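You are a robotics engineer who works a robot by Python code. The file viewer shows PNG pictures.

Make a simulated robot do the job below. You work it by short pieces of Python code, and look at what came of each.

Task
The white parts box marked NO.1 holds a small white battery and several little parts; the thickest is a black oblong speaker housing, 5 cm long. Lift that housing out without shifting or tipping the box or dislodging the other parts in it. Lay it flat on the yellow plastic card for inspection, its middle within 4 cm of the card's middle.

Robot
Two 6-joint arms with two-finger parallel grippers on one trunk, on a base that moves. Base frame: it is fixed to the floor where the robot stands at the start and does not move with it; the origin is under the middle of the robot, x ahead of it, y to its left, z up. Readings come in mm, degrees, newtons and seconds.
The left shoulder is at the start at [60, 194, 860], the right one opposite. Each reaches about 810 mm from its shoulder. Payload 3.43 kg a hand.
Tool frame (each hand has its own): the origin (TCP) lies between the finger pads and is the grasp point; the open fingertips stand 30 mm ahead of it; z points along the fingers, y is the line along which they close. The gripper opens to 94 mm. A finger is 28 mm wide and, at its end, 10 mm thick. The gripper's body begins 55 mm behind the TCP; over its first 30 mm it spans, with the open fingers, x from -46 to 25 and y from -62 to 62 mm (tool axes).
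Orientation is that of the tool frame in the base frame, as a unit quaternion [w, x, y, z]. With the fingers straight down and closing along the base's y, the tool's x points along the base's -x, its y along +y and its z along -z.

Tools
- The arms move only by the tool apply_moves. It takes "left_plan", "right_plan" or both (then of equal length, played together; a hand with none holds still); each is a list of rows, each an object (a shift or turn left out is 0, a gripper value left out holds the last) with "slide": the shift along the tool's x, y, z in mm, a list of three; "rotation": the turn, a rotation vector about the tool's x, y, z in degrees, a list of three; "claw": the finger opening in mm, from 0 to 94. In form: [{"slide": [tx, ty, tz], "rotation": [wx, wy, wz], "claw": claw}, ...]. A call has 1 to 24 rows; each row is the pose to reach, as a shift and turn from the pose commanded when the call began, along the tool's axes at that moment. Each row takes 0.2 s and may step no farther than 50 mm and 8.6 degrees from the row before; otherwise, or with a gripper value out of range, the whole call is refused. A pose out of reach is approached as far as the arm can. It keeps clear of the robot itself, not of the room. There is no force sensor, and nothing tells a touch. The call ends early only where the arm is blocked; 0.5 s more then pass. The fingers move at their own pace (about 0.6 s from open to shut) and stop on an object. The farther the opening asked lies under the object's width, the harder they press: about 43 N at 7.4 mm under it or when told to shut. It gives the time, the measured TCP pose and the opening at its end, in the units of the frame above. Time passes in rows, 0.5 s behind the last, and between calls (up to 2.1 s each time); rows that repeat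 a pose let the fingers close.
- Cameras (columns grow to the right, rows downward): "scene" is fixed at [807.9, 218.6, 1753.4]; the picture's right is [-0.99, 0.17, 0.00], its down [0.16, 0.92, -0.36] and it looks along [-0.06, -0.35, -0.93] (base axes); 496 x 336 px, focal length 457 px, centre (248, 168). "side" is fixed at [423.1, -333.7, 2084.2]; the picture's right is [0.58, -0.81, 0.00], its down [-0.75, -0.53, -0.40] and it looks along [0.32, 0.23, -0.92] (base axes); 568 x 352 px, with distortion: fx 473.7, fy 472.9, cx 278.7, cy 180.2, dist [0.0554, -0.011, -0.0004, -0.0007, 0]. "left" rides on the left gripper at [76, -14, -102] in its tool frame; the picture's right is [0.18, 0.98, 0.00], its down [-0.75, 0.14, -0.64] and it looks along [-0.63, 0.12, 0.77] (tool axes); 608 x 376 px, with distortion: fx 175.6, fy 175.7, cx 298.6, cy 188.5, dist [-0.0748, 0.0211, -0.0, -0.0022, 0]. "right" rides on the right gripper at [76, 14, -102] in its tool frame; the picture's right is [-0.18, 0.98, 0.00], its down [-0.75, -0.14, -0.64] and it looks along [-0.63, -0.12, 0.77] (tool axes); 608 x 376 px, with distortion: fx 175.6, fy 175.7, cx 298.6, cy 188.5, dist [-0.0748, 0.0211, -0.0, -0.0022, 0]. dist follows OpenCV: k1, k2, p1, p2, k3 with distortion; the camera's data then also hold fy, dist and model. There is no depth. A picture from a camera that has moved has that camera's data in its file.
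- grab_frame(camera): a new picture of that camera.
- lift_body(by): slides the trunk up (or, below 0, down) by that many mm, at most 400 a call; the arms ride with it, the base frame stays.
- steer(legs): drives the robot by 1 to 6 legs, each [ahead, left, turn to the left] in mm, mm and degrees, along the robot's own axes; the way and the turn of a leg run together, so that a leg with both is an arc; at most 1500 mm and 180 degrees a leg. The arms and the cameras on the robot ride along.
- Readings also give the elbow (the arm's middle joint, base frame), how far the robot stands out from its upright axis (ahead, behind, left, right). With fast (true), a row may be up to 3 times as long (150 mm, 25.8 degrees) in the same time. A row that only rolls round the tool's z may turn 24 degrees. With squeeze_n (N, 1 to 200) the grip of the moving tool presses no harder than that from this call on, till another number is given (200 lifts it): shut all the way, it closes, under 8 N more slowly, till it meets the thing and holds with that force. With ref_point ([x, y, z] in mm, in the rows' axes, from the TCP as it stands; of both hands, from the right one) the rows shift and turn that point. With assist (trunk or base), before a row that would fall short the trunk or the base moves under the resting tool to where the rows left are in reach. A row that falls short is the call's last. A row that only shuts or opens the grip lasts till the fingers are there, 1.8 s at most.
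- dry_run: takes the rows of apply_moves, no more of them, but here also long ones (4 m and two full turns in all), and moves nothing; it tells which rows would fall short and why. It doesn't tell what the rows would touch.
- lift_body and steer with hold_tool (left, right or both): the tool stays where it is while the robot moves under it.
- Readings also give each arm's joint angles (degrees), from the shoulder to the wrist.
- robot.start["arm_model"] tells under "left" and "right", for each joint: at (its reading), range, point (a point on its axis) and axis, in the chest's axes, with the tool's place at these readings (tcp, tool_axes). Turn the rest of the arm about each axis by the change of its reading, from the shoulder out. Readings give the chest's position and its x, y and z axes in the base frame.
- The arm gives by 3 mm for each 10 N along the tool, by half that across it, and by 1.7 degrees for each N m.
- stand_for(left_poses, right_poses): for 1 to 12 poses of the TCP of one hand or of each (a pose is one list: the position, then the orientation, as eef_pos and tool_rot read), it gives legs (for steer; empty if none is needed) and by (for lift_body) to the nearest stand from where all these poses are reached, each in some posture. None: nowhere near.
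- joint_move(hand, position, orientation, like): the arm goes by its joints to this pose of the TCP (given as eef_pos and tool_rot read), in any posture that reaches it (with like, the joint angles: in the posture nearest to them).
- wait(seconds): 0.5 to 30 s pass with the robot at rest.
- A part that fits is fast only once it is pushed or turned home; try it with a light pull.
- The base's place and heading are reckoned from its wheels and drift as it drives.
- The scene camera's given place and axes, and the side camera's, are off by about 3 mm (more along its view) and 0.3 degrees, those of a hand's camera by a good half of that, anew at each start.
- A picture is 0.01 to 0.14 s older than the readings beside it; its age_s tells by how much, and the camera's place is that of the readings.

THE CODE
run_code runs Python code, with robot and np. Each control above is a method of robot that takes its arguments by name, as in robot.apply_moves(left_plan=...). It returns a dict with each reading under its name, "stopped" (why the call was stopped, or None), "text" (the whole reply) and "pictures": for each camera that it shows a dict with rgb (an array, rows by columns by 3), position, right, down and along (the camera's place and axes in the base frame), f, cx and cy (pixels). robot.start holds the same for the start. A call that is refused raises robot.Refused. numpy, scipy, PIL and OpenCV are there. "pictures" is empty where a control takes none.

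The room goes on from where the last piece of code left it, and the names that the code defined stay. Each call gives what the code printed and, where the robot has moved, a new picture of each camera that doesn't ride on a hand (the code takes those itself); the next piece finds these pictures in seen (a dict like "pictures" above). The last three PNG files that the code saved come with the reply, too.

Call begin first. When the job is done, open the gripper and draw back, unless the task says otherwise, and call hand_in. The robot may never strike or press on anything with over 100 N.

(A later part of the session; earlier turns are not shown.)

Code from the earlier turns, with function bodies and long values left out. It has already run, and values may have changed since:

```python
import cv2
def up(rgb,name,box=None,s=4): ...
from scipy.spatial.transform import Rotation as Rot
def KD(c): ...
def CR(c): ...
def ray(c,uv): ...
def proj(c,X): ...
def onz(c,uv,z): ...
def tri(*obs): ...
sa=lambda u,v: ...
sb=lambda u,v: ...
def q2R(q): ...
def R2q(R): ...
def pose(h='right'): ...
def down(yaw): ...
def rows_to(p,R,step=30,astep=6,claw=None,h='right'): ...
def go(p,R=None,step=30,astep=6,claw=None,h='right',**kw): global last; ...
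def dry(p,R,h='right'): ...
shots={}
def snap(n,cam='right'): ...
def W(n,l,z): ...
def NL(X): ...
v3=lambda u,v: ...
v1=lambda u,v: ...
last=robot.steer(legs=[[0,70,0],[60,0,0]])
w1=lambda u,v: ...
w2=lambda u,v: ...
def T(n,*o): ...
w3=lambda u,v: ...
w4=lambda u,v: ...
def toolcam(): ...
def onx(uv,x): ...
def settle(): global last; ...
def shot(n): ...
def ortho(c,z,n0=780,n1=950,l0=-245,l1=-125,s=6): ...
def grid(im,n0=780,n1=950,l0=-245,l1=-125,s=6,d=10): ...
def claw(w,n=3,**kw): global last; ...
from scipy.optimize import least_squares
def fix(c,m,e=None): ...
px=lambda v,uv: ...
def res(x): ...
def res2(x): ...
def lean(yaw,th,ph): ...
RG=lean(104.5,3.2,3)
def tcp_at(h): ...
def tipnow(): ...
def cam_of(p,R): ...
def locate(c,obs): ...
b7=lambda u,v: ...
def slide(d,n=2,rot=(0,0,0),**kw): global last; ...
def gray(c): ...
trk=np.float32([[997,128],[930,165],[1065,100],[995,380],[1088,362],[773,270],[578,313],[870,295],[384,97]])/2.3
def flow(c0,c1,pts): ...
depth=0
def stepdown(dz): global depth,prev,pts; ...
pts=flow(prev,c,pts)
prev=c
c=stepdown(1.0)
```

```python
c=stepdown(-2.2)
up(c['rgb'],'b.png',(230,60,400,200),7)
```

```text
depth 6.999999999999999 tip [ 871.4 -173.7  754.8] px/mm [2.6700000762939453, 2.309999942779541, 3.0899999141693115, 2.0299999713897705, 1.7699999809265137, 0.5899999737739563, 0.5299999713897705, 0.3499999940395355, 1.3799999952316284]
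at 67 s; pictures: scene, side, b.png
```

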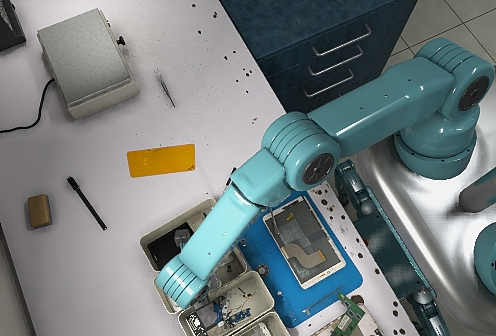

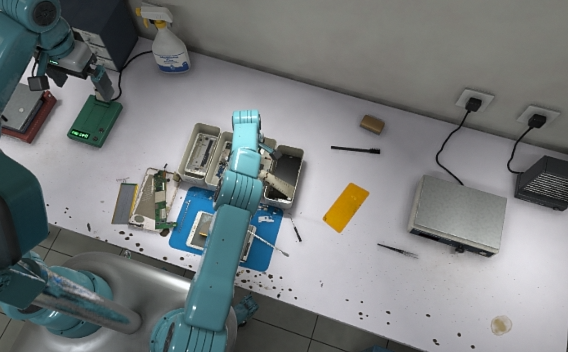

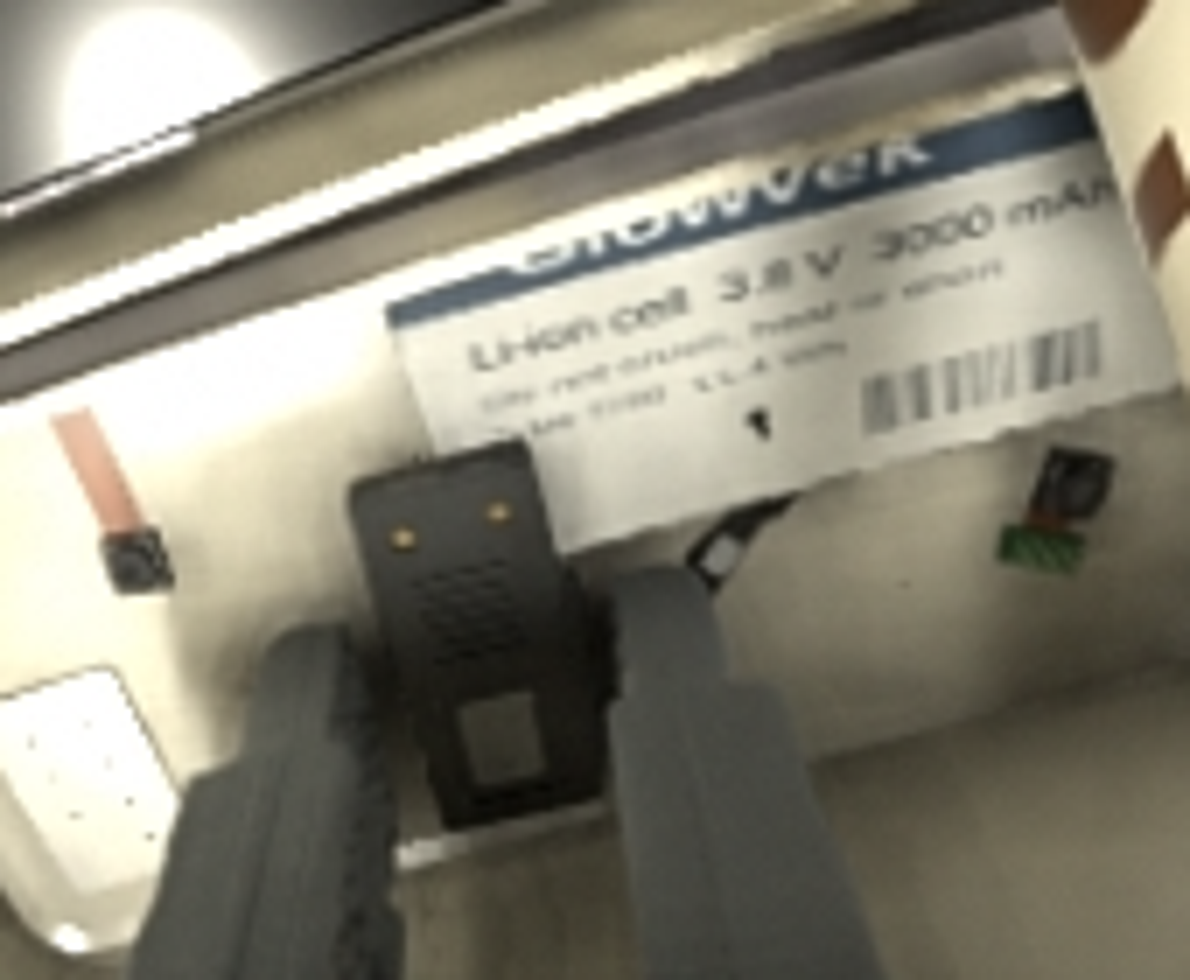

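```python
claw(25,2,squeeze_n=10)
claw(0,3,squeeze_n=10)
c=shot('grip'); print(tipnow(),last['right_grip_width'])
up(c['rgb'],'b.png',(230,60,400,200),7)
```

```text
grip 27.1 None
grip 22.5 None
[ 871.4 -173.7  754.8] 22.5
at 72 s; pictures: scene, side, b.png
```

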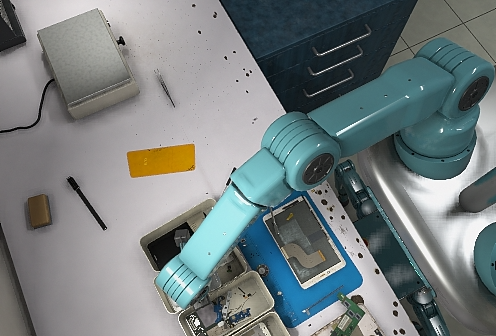

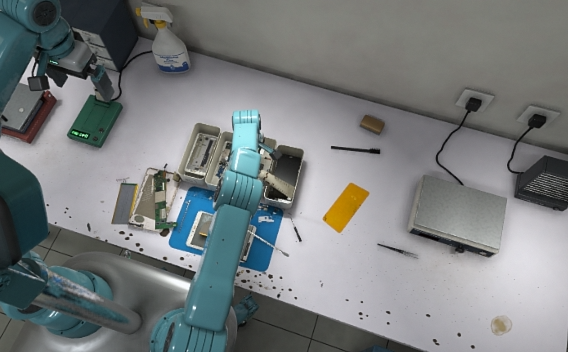

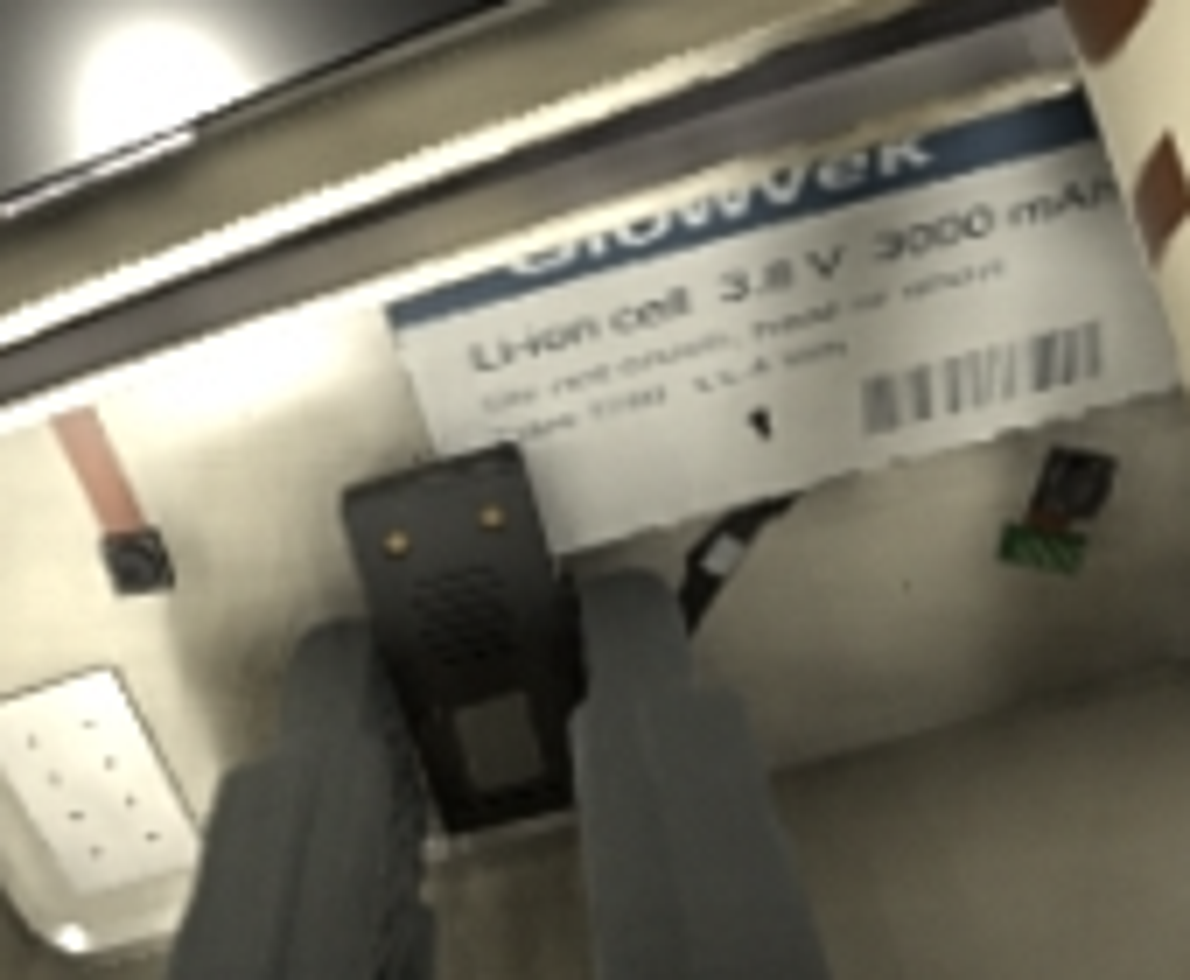

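```python
slide([0,0,-12],8)
c=shot('l12'); print(tipnow(),last['right_grip_width'])
up(c['rgb'],'b.png',(230,60,400,200),7)
```

```text
[ 870.  -172.6  766.8] 22.5
at 75 s; pictures: scene, side, b.png
```

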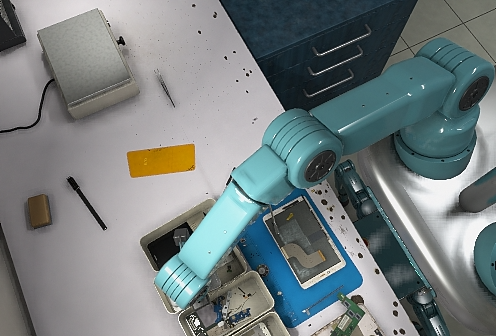

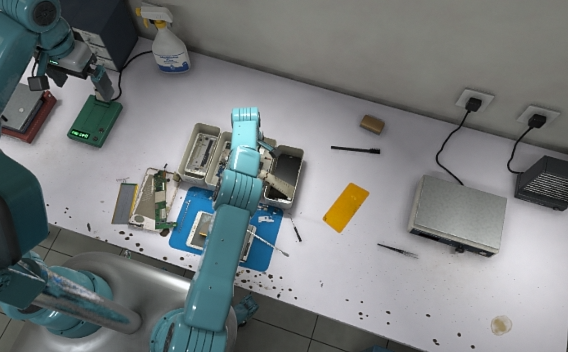

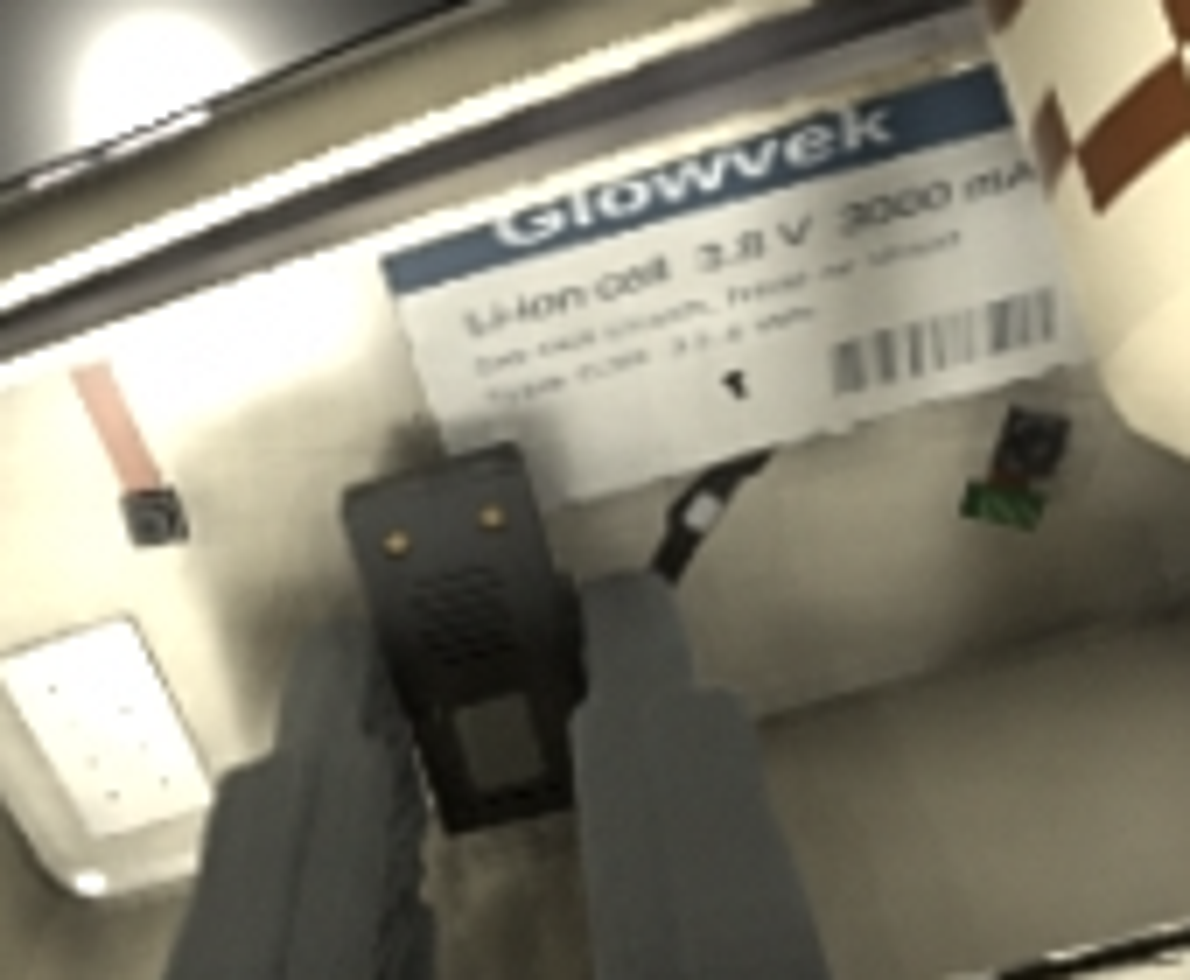

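```python
slide([0,0,-40],12)
c=shot('l52'); print(tipnow(),last['right_grip_width'])
up(c['rgb'],'a.png',(230,60,400,200),7)
slide([0,0,-85],14)
c=shot('l137'); print(tipnow(),last['right_grip_width'])
up(c['rgb'],'b.png',None,2.3)
cc=np.mean([[866.8,-175.7,755],[859.2,-241.6,755],[1019,-246.1,755],[1014.6,-181.8,755]],0); print(NL(cc))
dry(cc+[0,0,170],down(104)); dry(cc+[0,0,30],down(104))
```

```text
[ 871.6 -169.8  806.6] 22.5
[ 876.3 -165.1  890.4] 22.5
[ 837.1 -476.9  755. ]
every row is in reach
every row is in reach
at 82 s; pictures: scene, side, a.png, b.png
```

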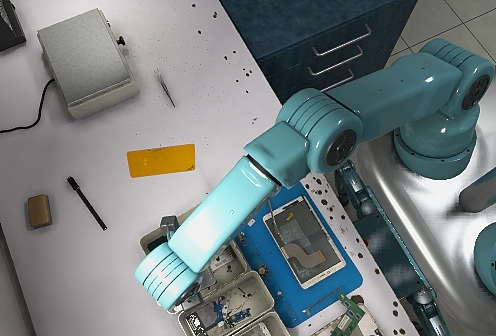

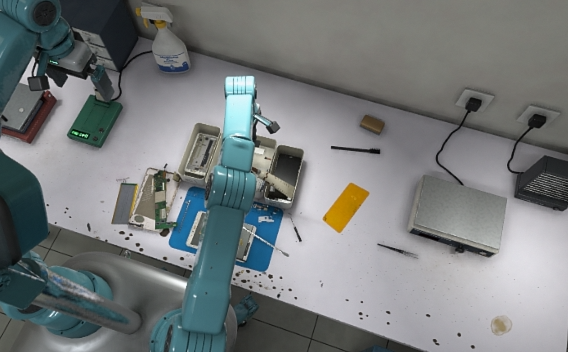

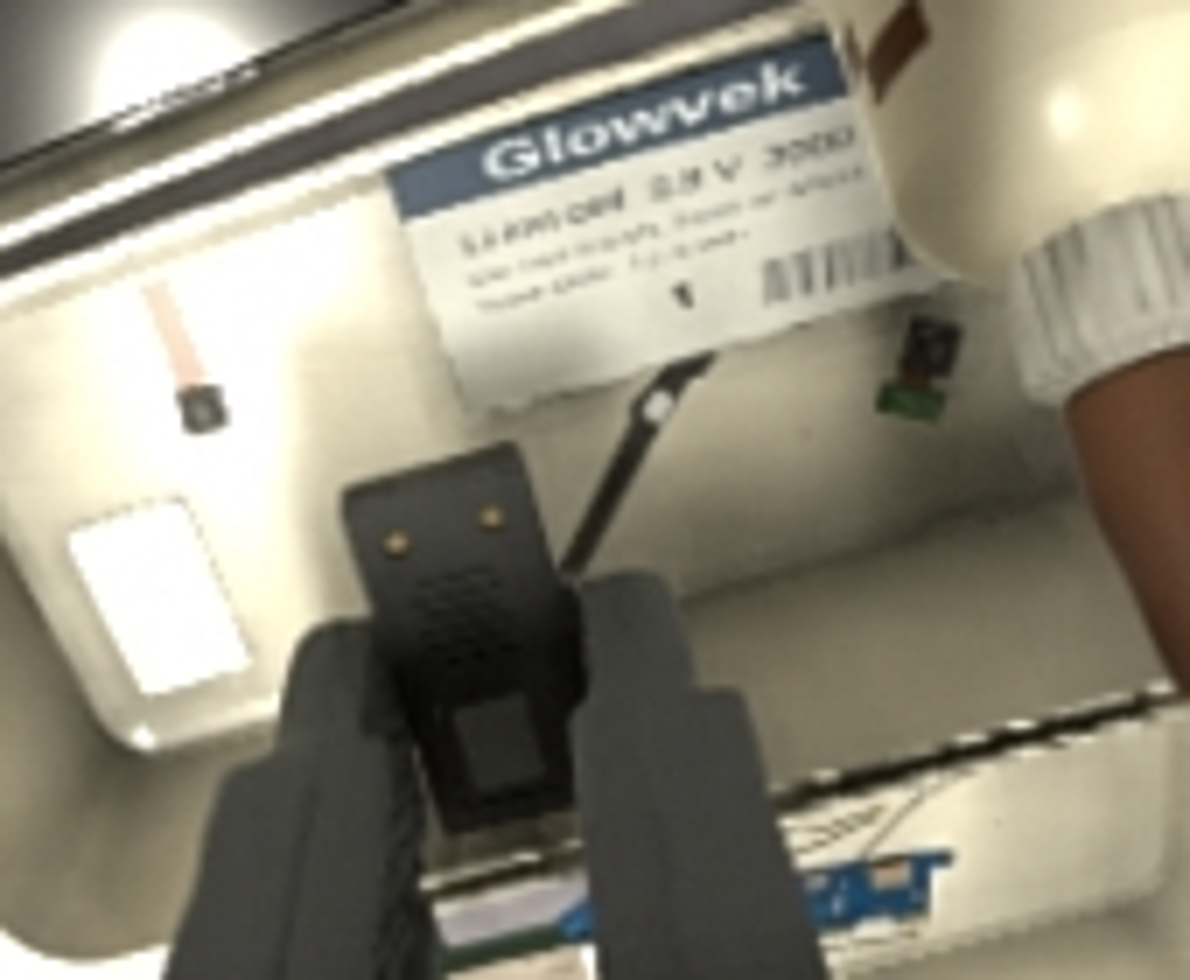

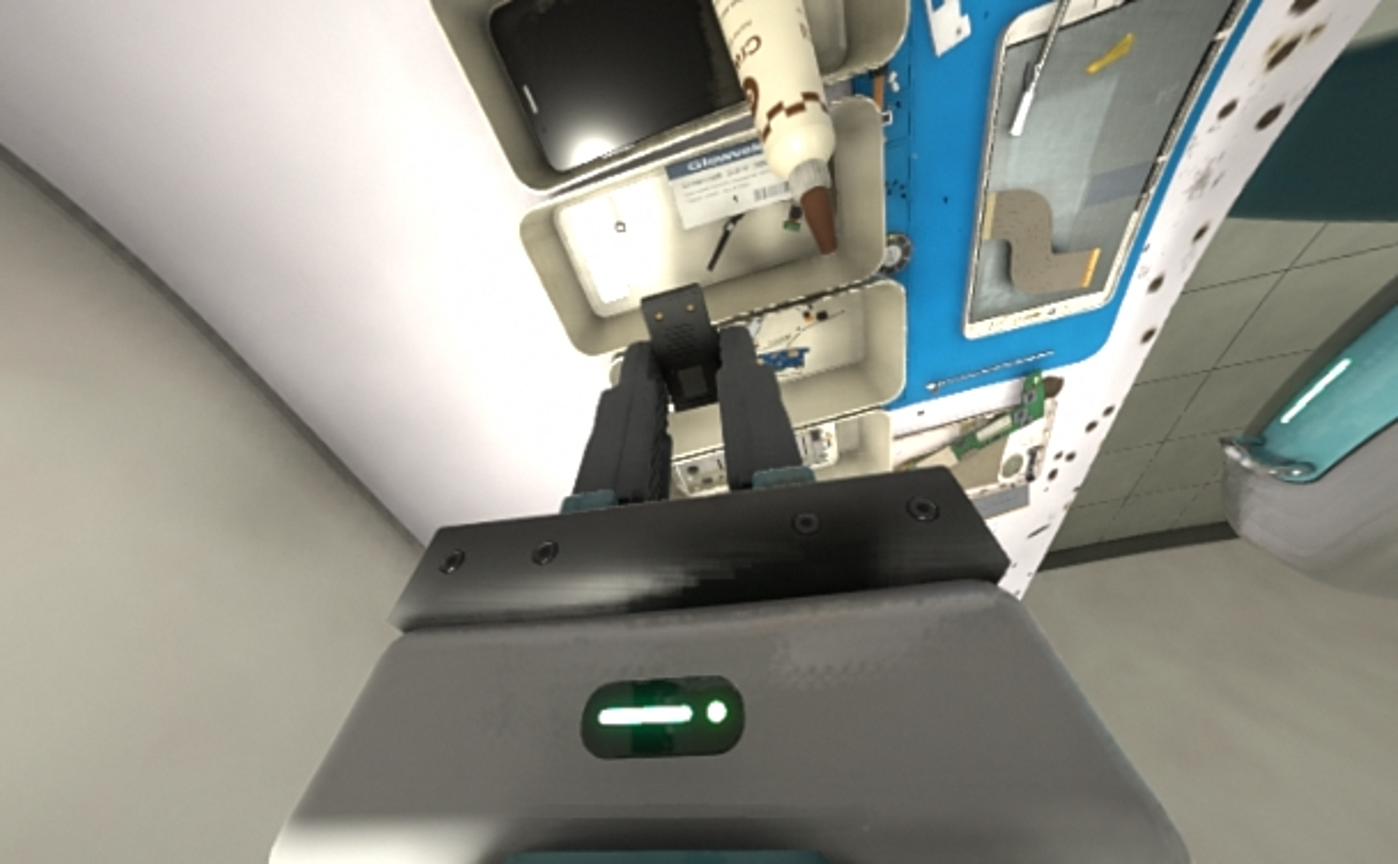

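```python
go(W(870,-330,925),RG,step=14)
go(np.array([cc[0],cc[1],900]),down(60),step=14,astep=4)
c=shot('c0')
go(np.array([cc[0]+8,cc[1],850]),down(-2),step=10,astep=4)
c=shot('c1'); print(tipnow(),last['right_grip_width'])
up(shots['c0']['rgb'],'a.png',None,2.3); up(c['rgb'],'b.png',None,2.3)
```

```text
at [930.2 -62.4 925.5] err [ 1.7 -1.2  0.5] ang 0.1 grip 22.5 j [3.2, 56.2, 0.0, 53.7, -24.1, 73.6, -83.0]
at [ 939.4 -212.3  899.3] err [-0.5 -1.  -0.7] ang 0.6 grip 22.5 j [20.0, 50.7, 0.0, 58.5, -20.8, 64.8, -56.0]
at [ 946.8 -211.   850.2] err [-1.1  0.3  0.2] ang 0.5 grip 22.5 j [21.3, 57.7, 0.0, 54.1, -21.3, 62.6, 6.5]
[ 843.6 -478.7  820.5] 22.5
at 92 s; pictures: scene, side, a.png, b.png
```

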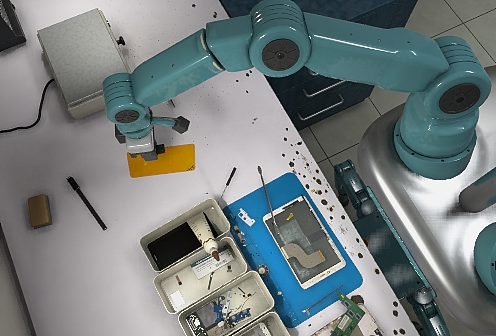

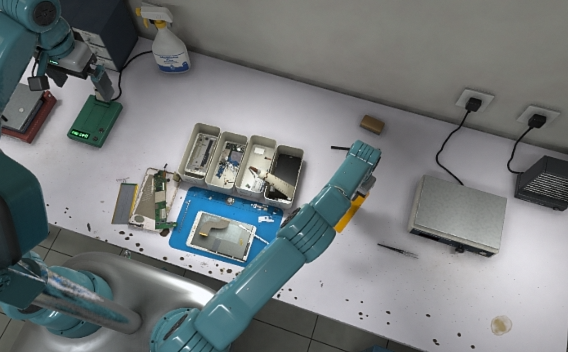

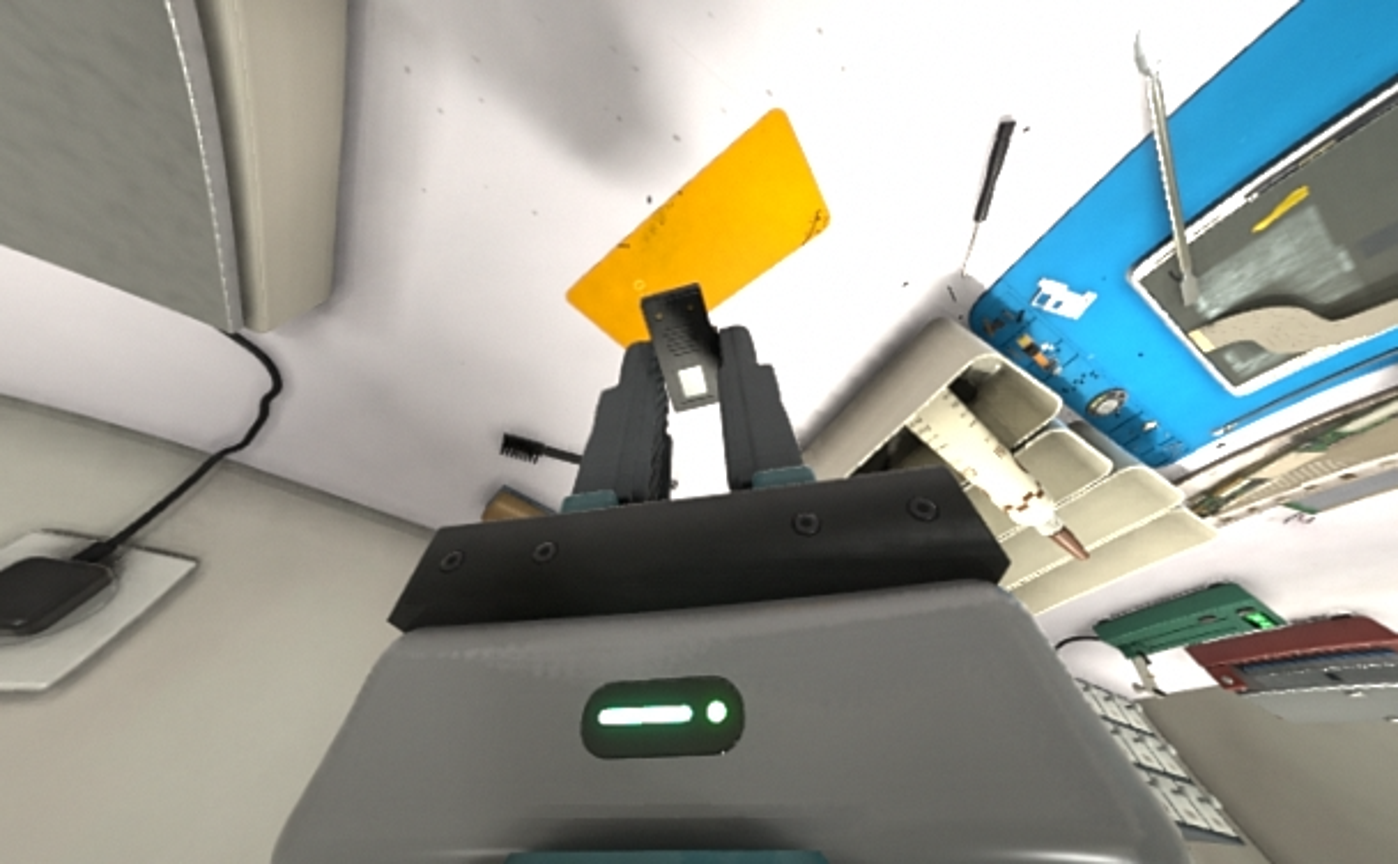

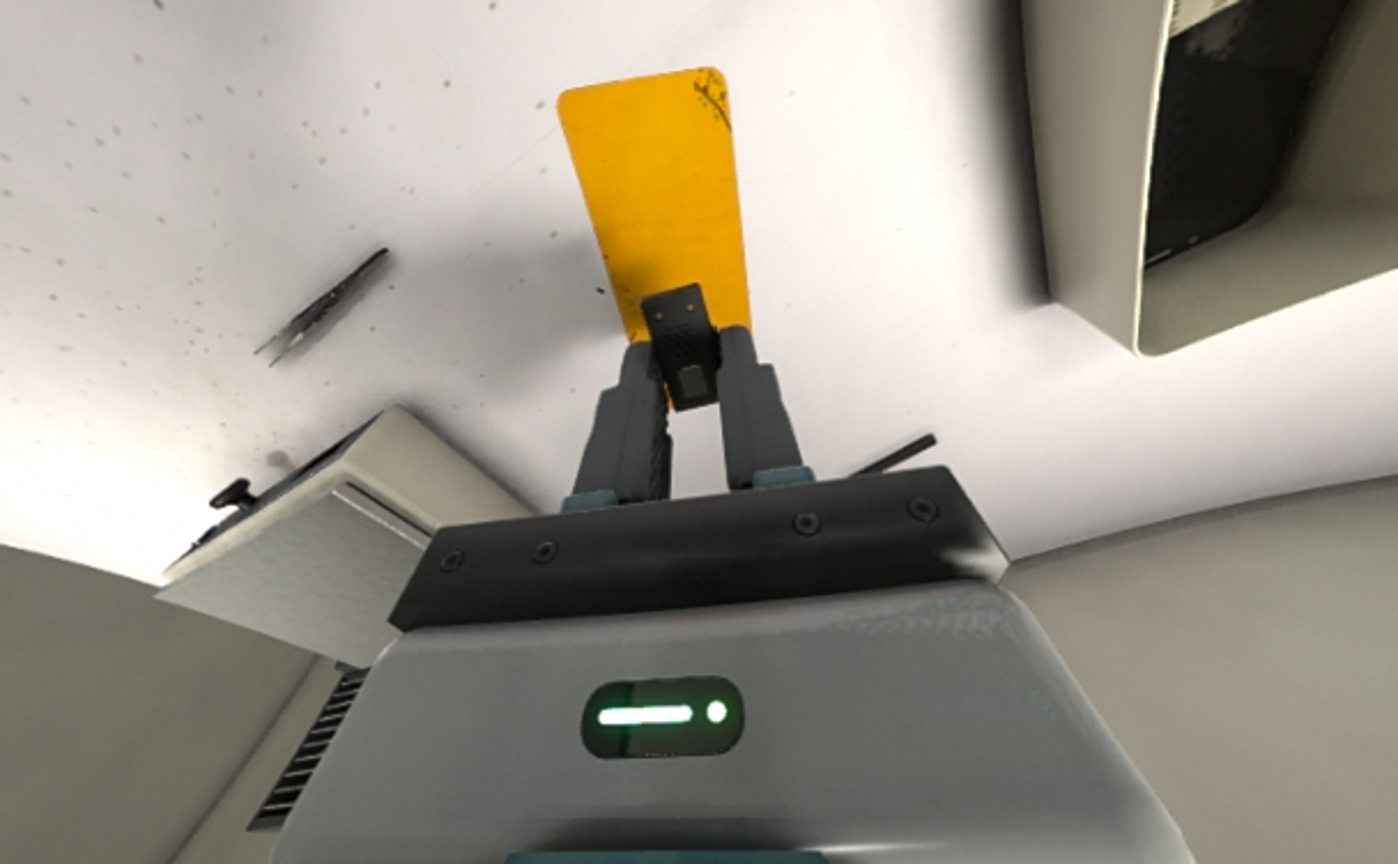

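```python
C0=cam_of(shots['c0']['tcp'],shots['c0']['R']); C1=cam_of(shots['c1']['tcp'],shots['c1']['R'])
for a,b in [((649,199),(600,290)),((778,108),(560,94)),((830,220),(720,69)),((677,137),(554,234)),((623,245),(633,338))]:
    print(tri((C0,np.array(a)/2.3),(C1,np.array(b)/2.3)))
k=[onz(C0,np.array(a)/2.3,752) for a in [(779,103),(833,222),(563,295)]]; print(k)
mid=(k[1]+k[2])/2; print('card mid',mid, 'dir',np.degrees(np.arctan2(*(k[2]-k[0])[[1,0]])))
RP=down(-2)*Rot.from_rotvec([0,-3,0],degrees=True)
print('tool x',RP.apply([1,0,0]).round(3).tolist())
tipP=np.array([mid[0],mid[1],753])-RP.apply([8,0,0])
go(tipP+[0,0,14]-RP.apply([0,0,30]),RP,step=6,astep=1)
c=shot('c2'); print(tipnow(),NL(tipP)); up(c['rgb'],'a.png',None,2.3); up(c['rgb'],'b.png',(230,60,400,200),7)
```

```text
(array([ 933.4, -256.4,  746.5]), array([0.6, 0.6]))
(array([ 854.2, -244.6,  743.3]), array([1.2, 1.2]))
(array([ 860.5, -180.3,  742.6]), array([0.4, 0.4]))
(array([ 902.4, -268.1,  746.8]), array([0.4, 0.4]))
(array([ 962.8, -248.3,  746.2]), array([0.2, 0.2]))
[array([ 855.1, -246.8,  752. ]), array([ 861.1, -181.6,  752. ]), array([1011.5, -252.6,  752. ])]
card mid [ 936.3 -217.1  752. ] dir -2.1066143498203695
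tool x [-0.998, 0.035, -0.052]
at [ 943.4 -215.8  797.9] err [0.7 1.5 0.5] ang 0.5 grip 22.5 j [24.0, 59.9, 0.0, 59.7, -22.7, 51.1, 7.2]
[ 840.6 -482.5  768.1] [ 839.5 -483.9  753.4]
at 95 s; pictures: scene, side, a.png, b.png
```

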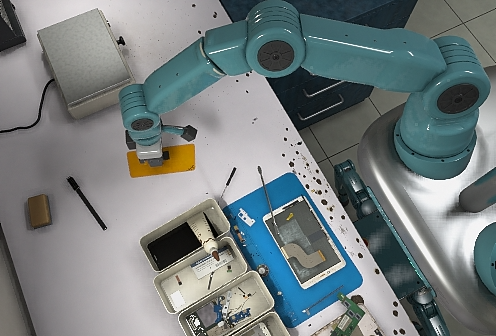

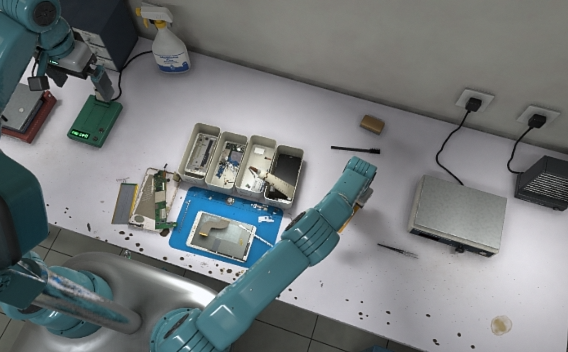

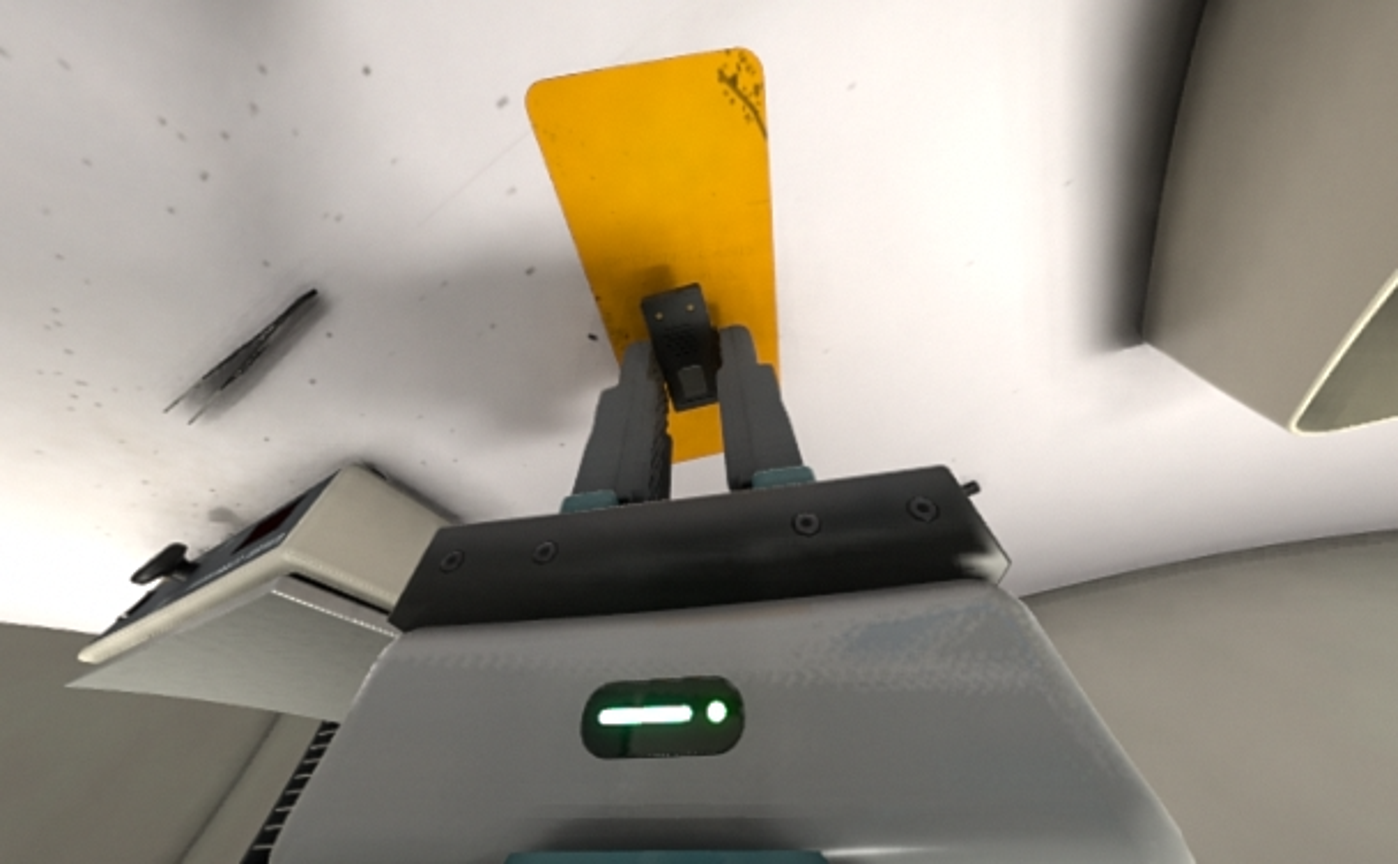

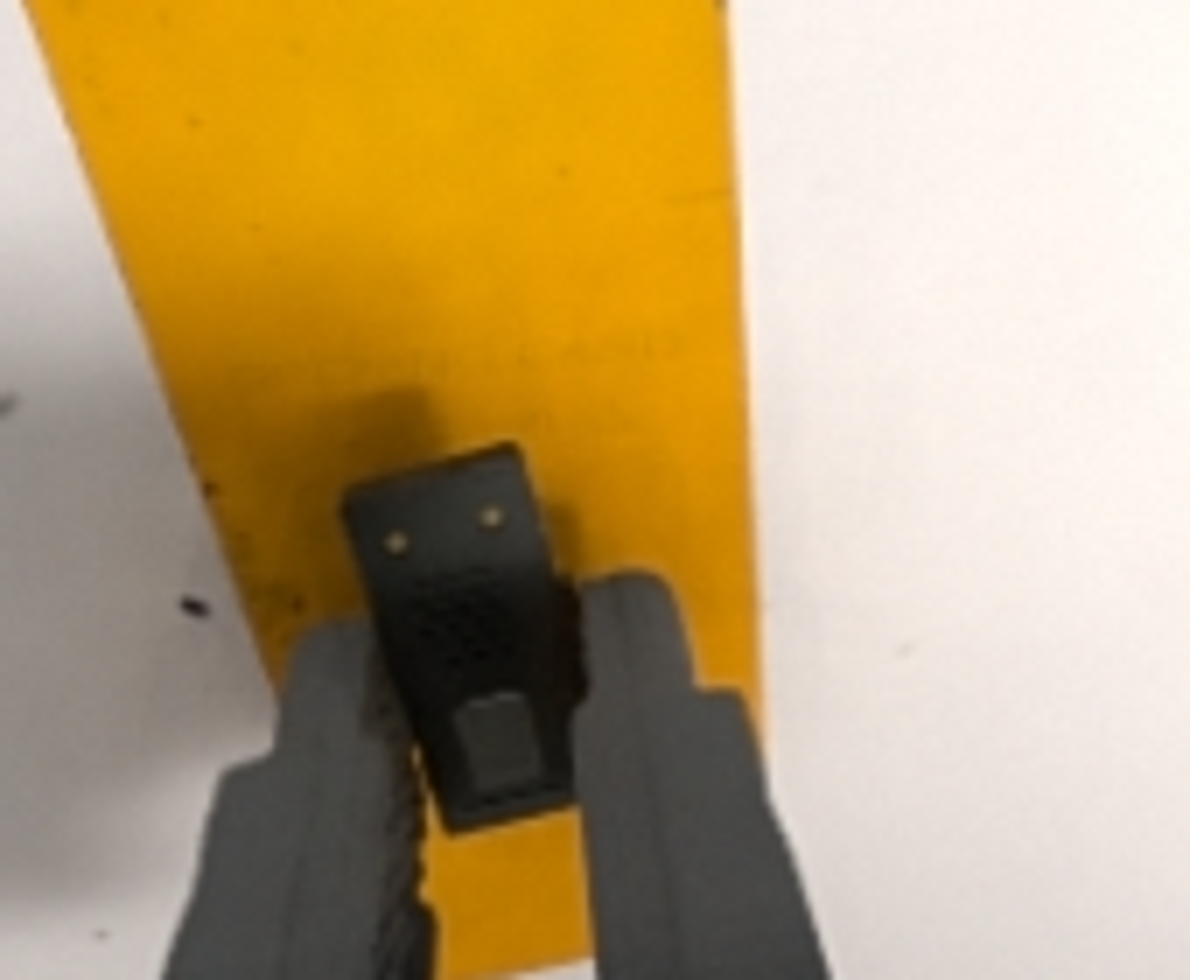

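```python
C2=cam_of(c['tcp'],c['R'])
for a,b,d in [((649,199),(600,290),(592,337)),((677,137),(554,234),(530,271))]:
    print(tri((C0,np.array(a)/2.3),(C1,np.array(b)/2.3),(C2,np.array(d)/2.3)))
fp=np.float32([[592,337],[530,271],[502,102],[366,70],[204,176],[313,381],[726,78],[747,116],[530,88],[757,54],[852,87],[253,107],[170,210]])/2.3
FX=np.array([onz(C2,u,749) for u in fp]); prev=c; pts=fp.copy(); p2,R2=c['tcp'],c['R']; depth=0
def stepcard(dz):
    global prev,pts,depth
    d=pose()[1].inv().apply([0,0,-dz]); slide(d,max(2,int(abs(dz)/1.5))); depth+=dz
    c=shot('p%.1f'%depth); pts=flow(prev,c,pts); prev=c
    f=lambda e:(proj(cam_of(p2+e[:3],Rot.from_rotvec(e[3:],degrees=True)*R2),FX)-pts).ravel()
    s=least_squares(f,np.zeros(6),loss='soft_l1',f_scale=.3); e=s.x
    t=p2+e[:3]+(Rot.from_rotvec(e[3:],degrees=True)*R2).apply([0,0,30])
    print('depth',depth,'reading tip',tipnow(),'seen tip z %.1f'%t[2],'rot',e[3:],'med res %.2f'%np.median(abs(s.fun)),last['right_grip_width']); return c
for dz in [5,4,3,2]: c=stepcard(dz)
up(c['rgb'],'b.png',(230,60,400,200),7)
```

```text
(array([ 933.9, -256.2,  745.2]), array([0.4, 1. , 0.7]))
(array([ 902.6, -268.1,  745.3]), array([0.2, 0.8, 0.6]))
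depth 5 reading tip [ 841.1 -482.8  763.3] seen tip z 758.6 rot [1.  6.5 0.3] med res 1.56 22.5
depth 9 reading tip [ 839.7 -482.2  758.9] seen tip z 753.8 rot [-8.3  1.8 -0.3] med res 2.99 22.5
depth 12 reading tip [ 841.2 -483.9  756.5] seen tip z 743.2 rot [-17.5   1.9  -0.1] med res 4.36 22.5
depth 14 reading tip [ 840.9 -483.2  754.1] seen tip z 733.7 rot [-21.3   5.6  -2.9] med res 4.91 22.5
at 100 s; pictures: scene, side, b.png
```

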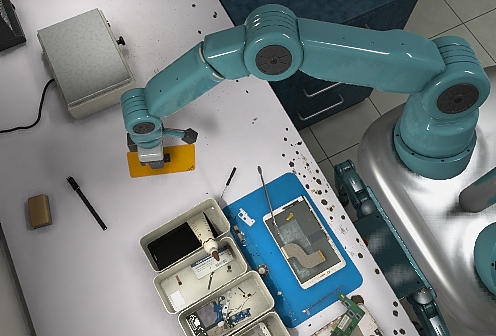

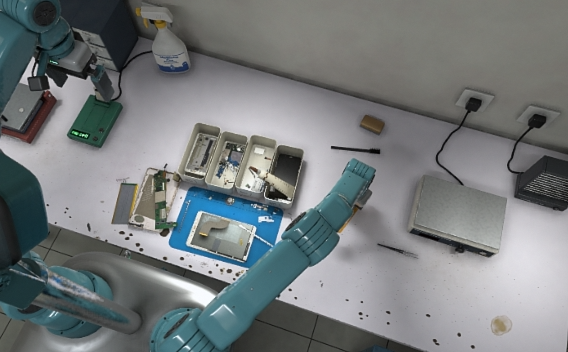

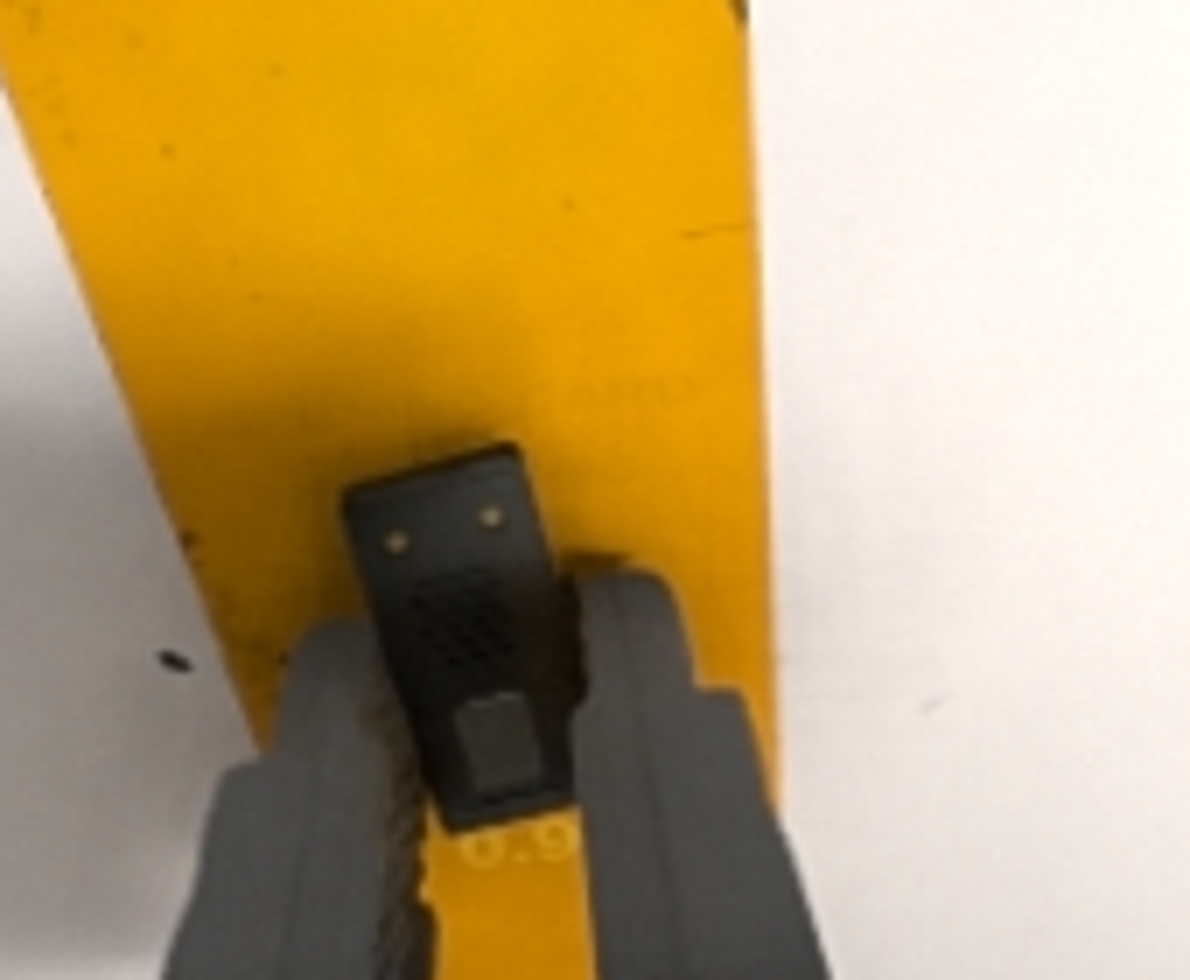

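```python
def tm(c0,c1,u,h=6,s=5):
    a=cv2.resize(gray(c0),None,fx=4,fy=4,interpolation=cv2.INTER_CUBIC); b=cv2.resize(gray(c1),None,fx=4,fy=4,interpolation=cv2.INTER_CUBIC)
    x,y=(np.array(u)*4).round().astype(int); h*=4; s*=4
    r=cv2.matchTemplate(b[y-h-s:y+h+s,x-h-s:x+h+s],a[y-h:y+h,x-h:x+h],cv2.TM_CCOEFF_NORMED)
    _,mx,_,loc=cv2.minMaxLoc(r); return (np.array(loc)-s)/4
def stepcard(dz):
    global prev,depth
    d=pose()[1].inv().apply([0,0,-dz]); slide(d,3); depth+=dz
    c=shot('p%.1f'%depth); cam=cam_of(prev['tcp'],prev['R'])
    us=[b7(172,661),b7(515,845),proj(cam,FX[6])[0],proj(cam,FX[3])[0],b7(445,528)]
    print('depth',depth,'tip',tipnow(),'flow',[tm(prev,c,u).tolist() for u in us],last['right_grip_width']); prev=c; return c
c=stepcard(2); up(c['rgb'],'a.png',(250,100,370,200),9)
c=stepcard(1.5); up(c['rgb'],'b.png',(250,100,370,200),9)
```

```text
depth 16 tip [ 840.6 -483.3  750.9] flow [[-0.5, 1.25], [-0.5, 0.25], [0.25, 0.25], [-2.5, 0.25], [0.0, 0.0]] 22.5
depth 17.5 tip [ 840.7 -484.6  751.2] flow [[-0.25, 0.75], [0.0, 0.0], [0.0, 0.25], [-1.0, 0.25], [0.0, 0.0]] 22.5
at 103 s; pictures: scene, side, a.png, b.png
```

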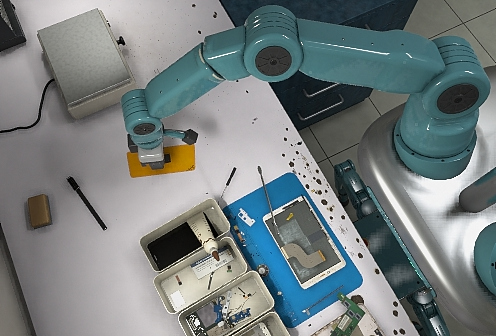

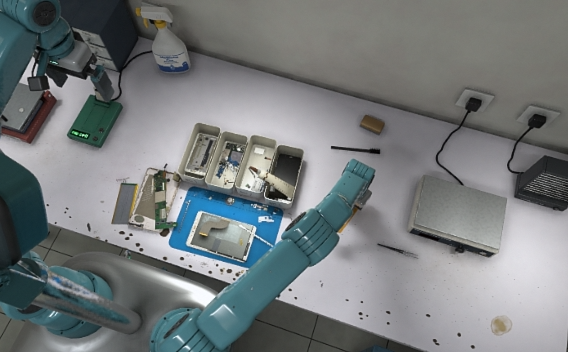

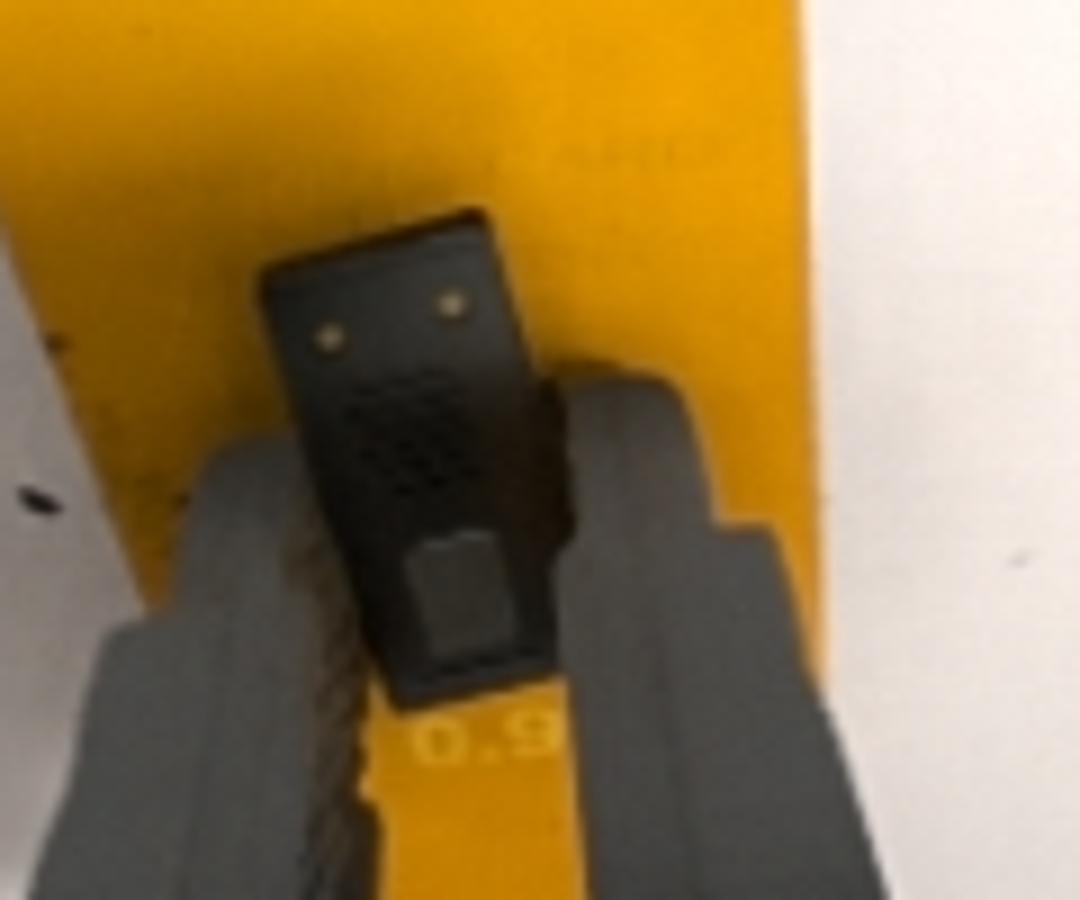

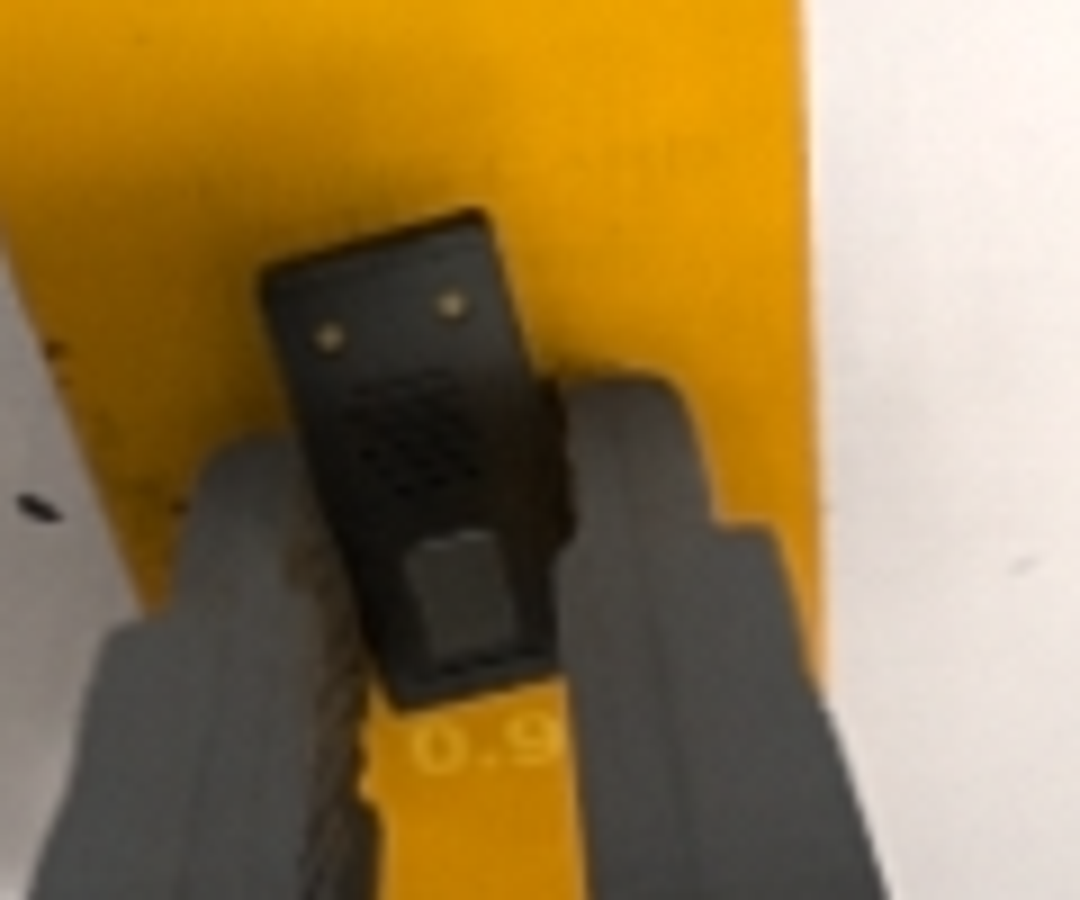

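```python
c=stepcard(1.2); up(c['rgb'],'b.png',(250,100,370,200),9)
```

```text
depth 18.7 tip [ 840.7 -484.5  751.1] flow [[0.0, 0.0], [0.0, 0.0], [0.0, 0.0], [0.0, 0.0], [0.0, 0.0]] 22.5
at 104 s; pictures: scene, side, b.png
```

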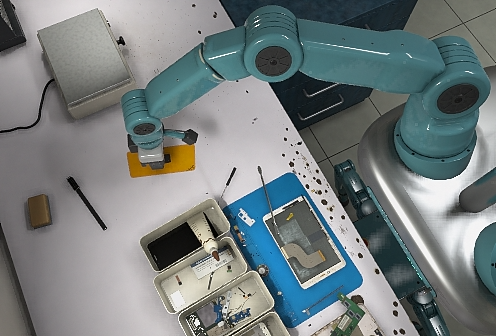

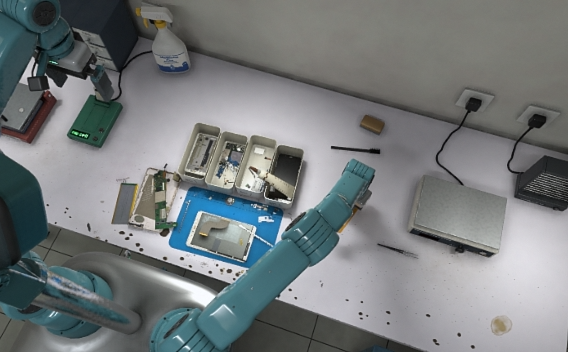

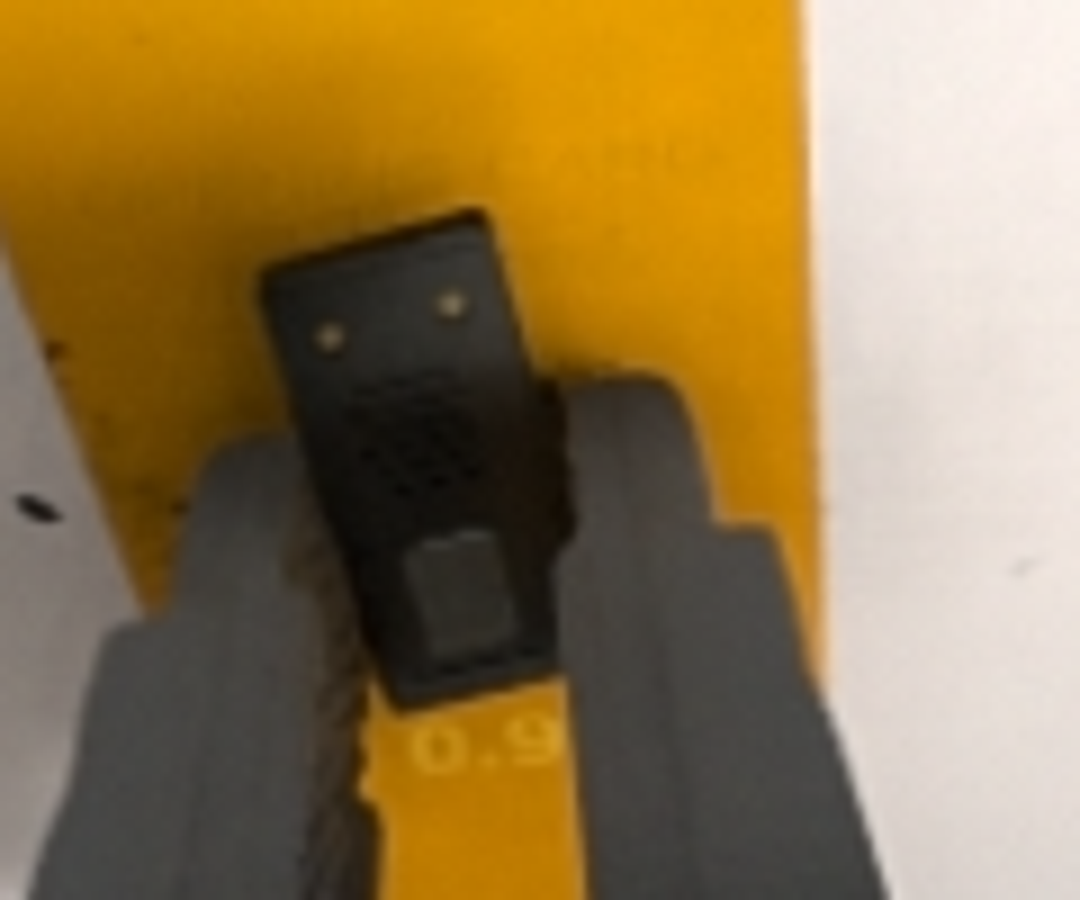

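```python
c=stepcard(-1.4)
claw(27,3); claw(34,3)
c=shot('rel'); up(c['rgb'],'a.png',(250,100,370,200),9)
slide(pose()[1].inv().apply([0,0,20]),8)
slide(pose()[1].inv().apply([0,0,50]),6)
claw(94,3)
c=shot('after'); print(tipnow()); up(c['rgb'],'b.png',(200,20,400,220),5)
```

```text
depth 17.3 tip [ 840.6 -484.6  751.2] flow [[0.0, 0.0], [0.0, 0.0], [0.0, 0.0], [0.0, 0.0], [0.0, 0.0]] 22.5
grip 26.8 None
grip 34.0 None
grip 93.6 None
[ 841.4 -483.5  821.3]
at 114 s; pictures: scene, side, a.png, b.png
```

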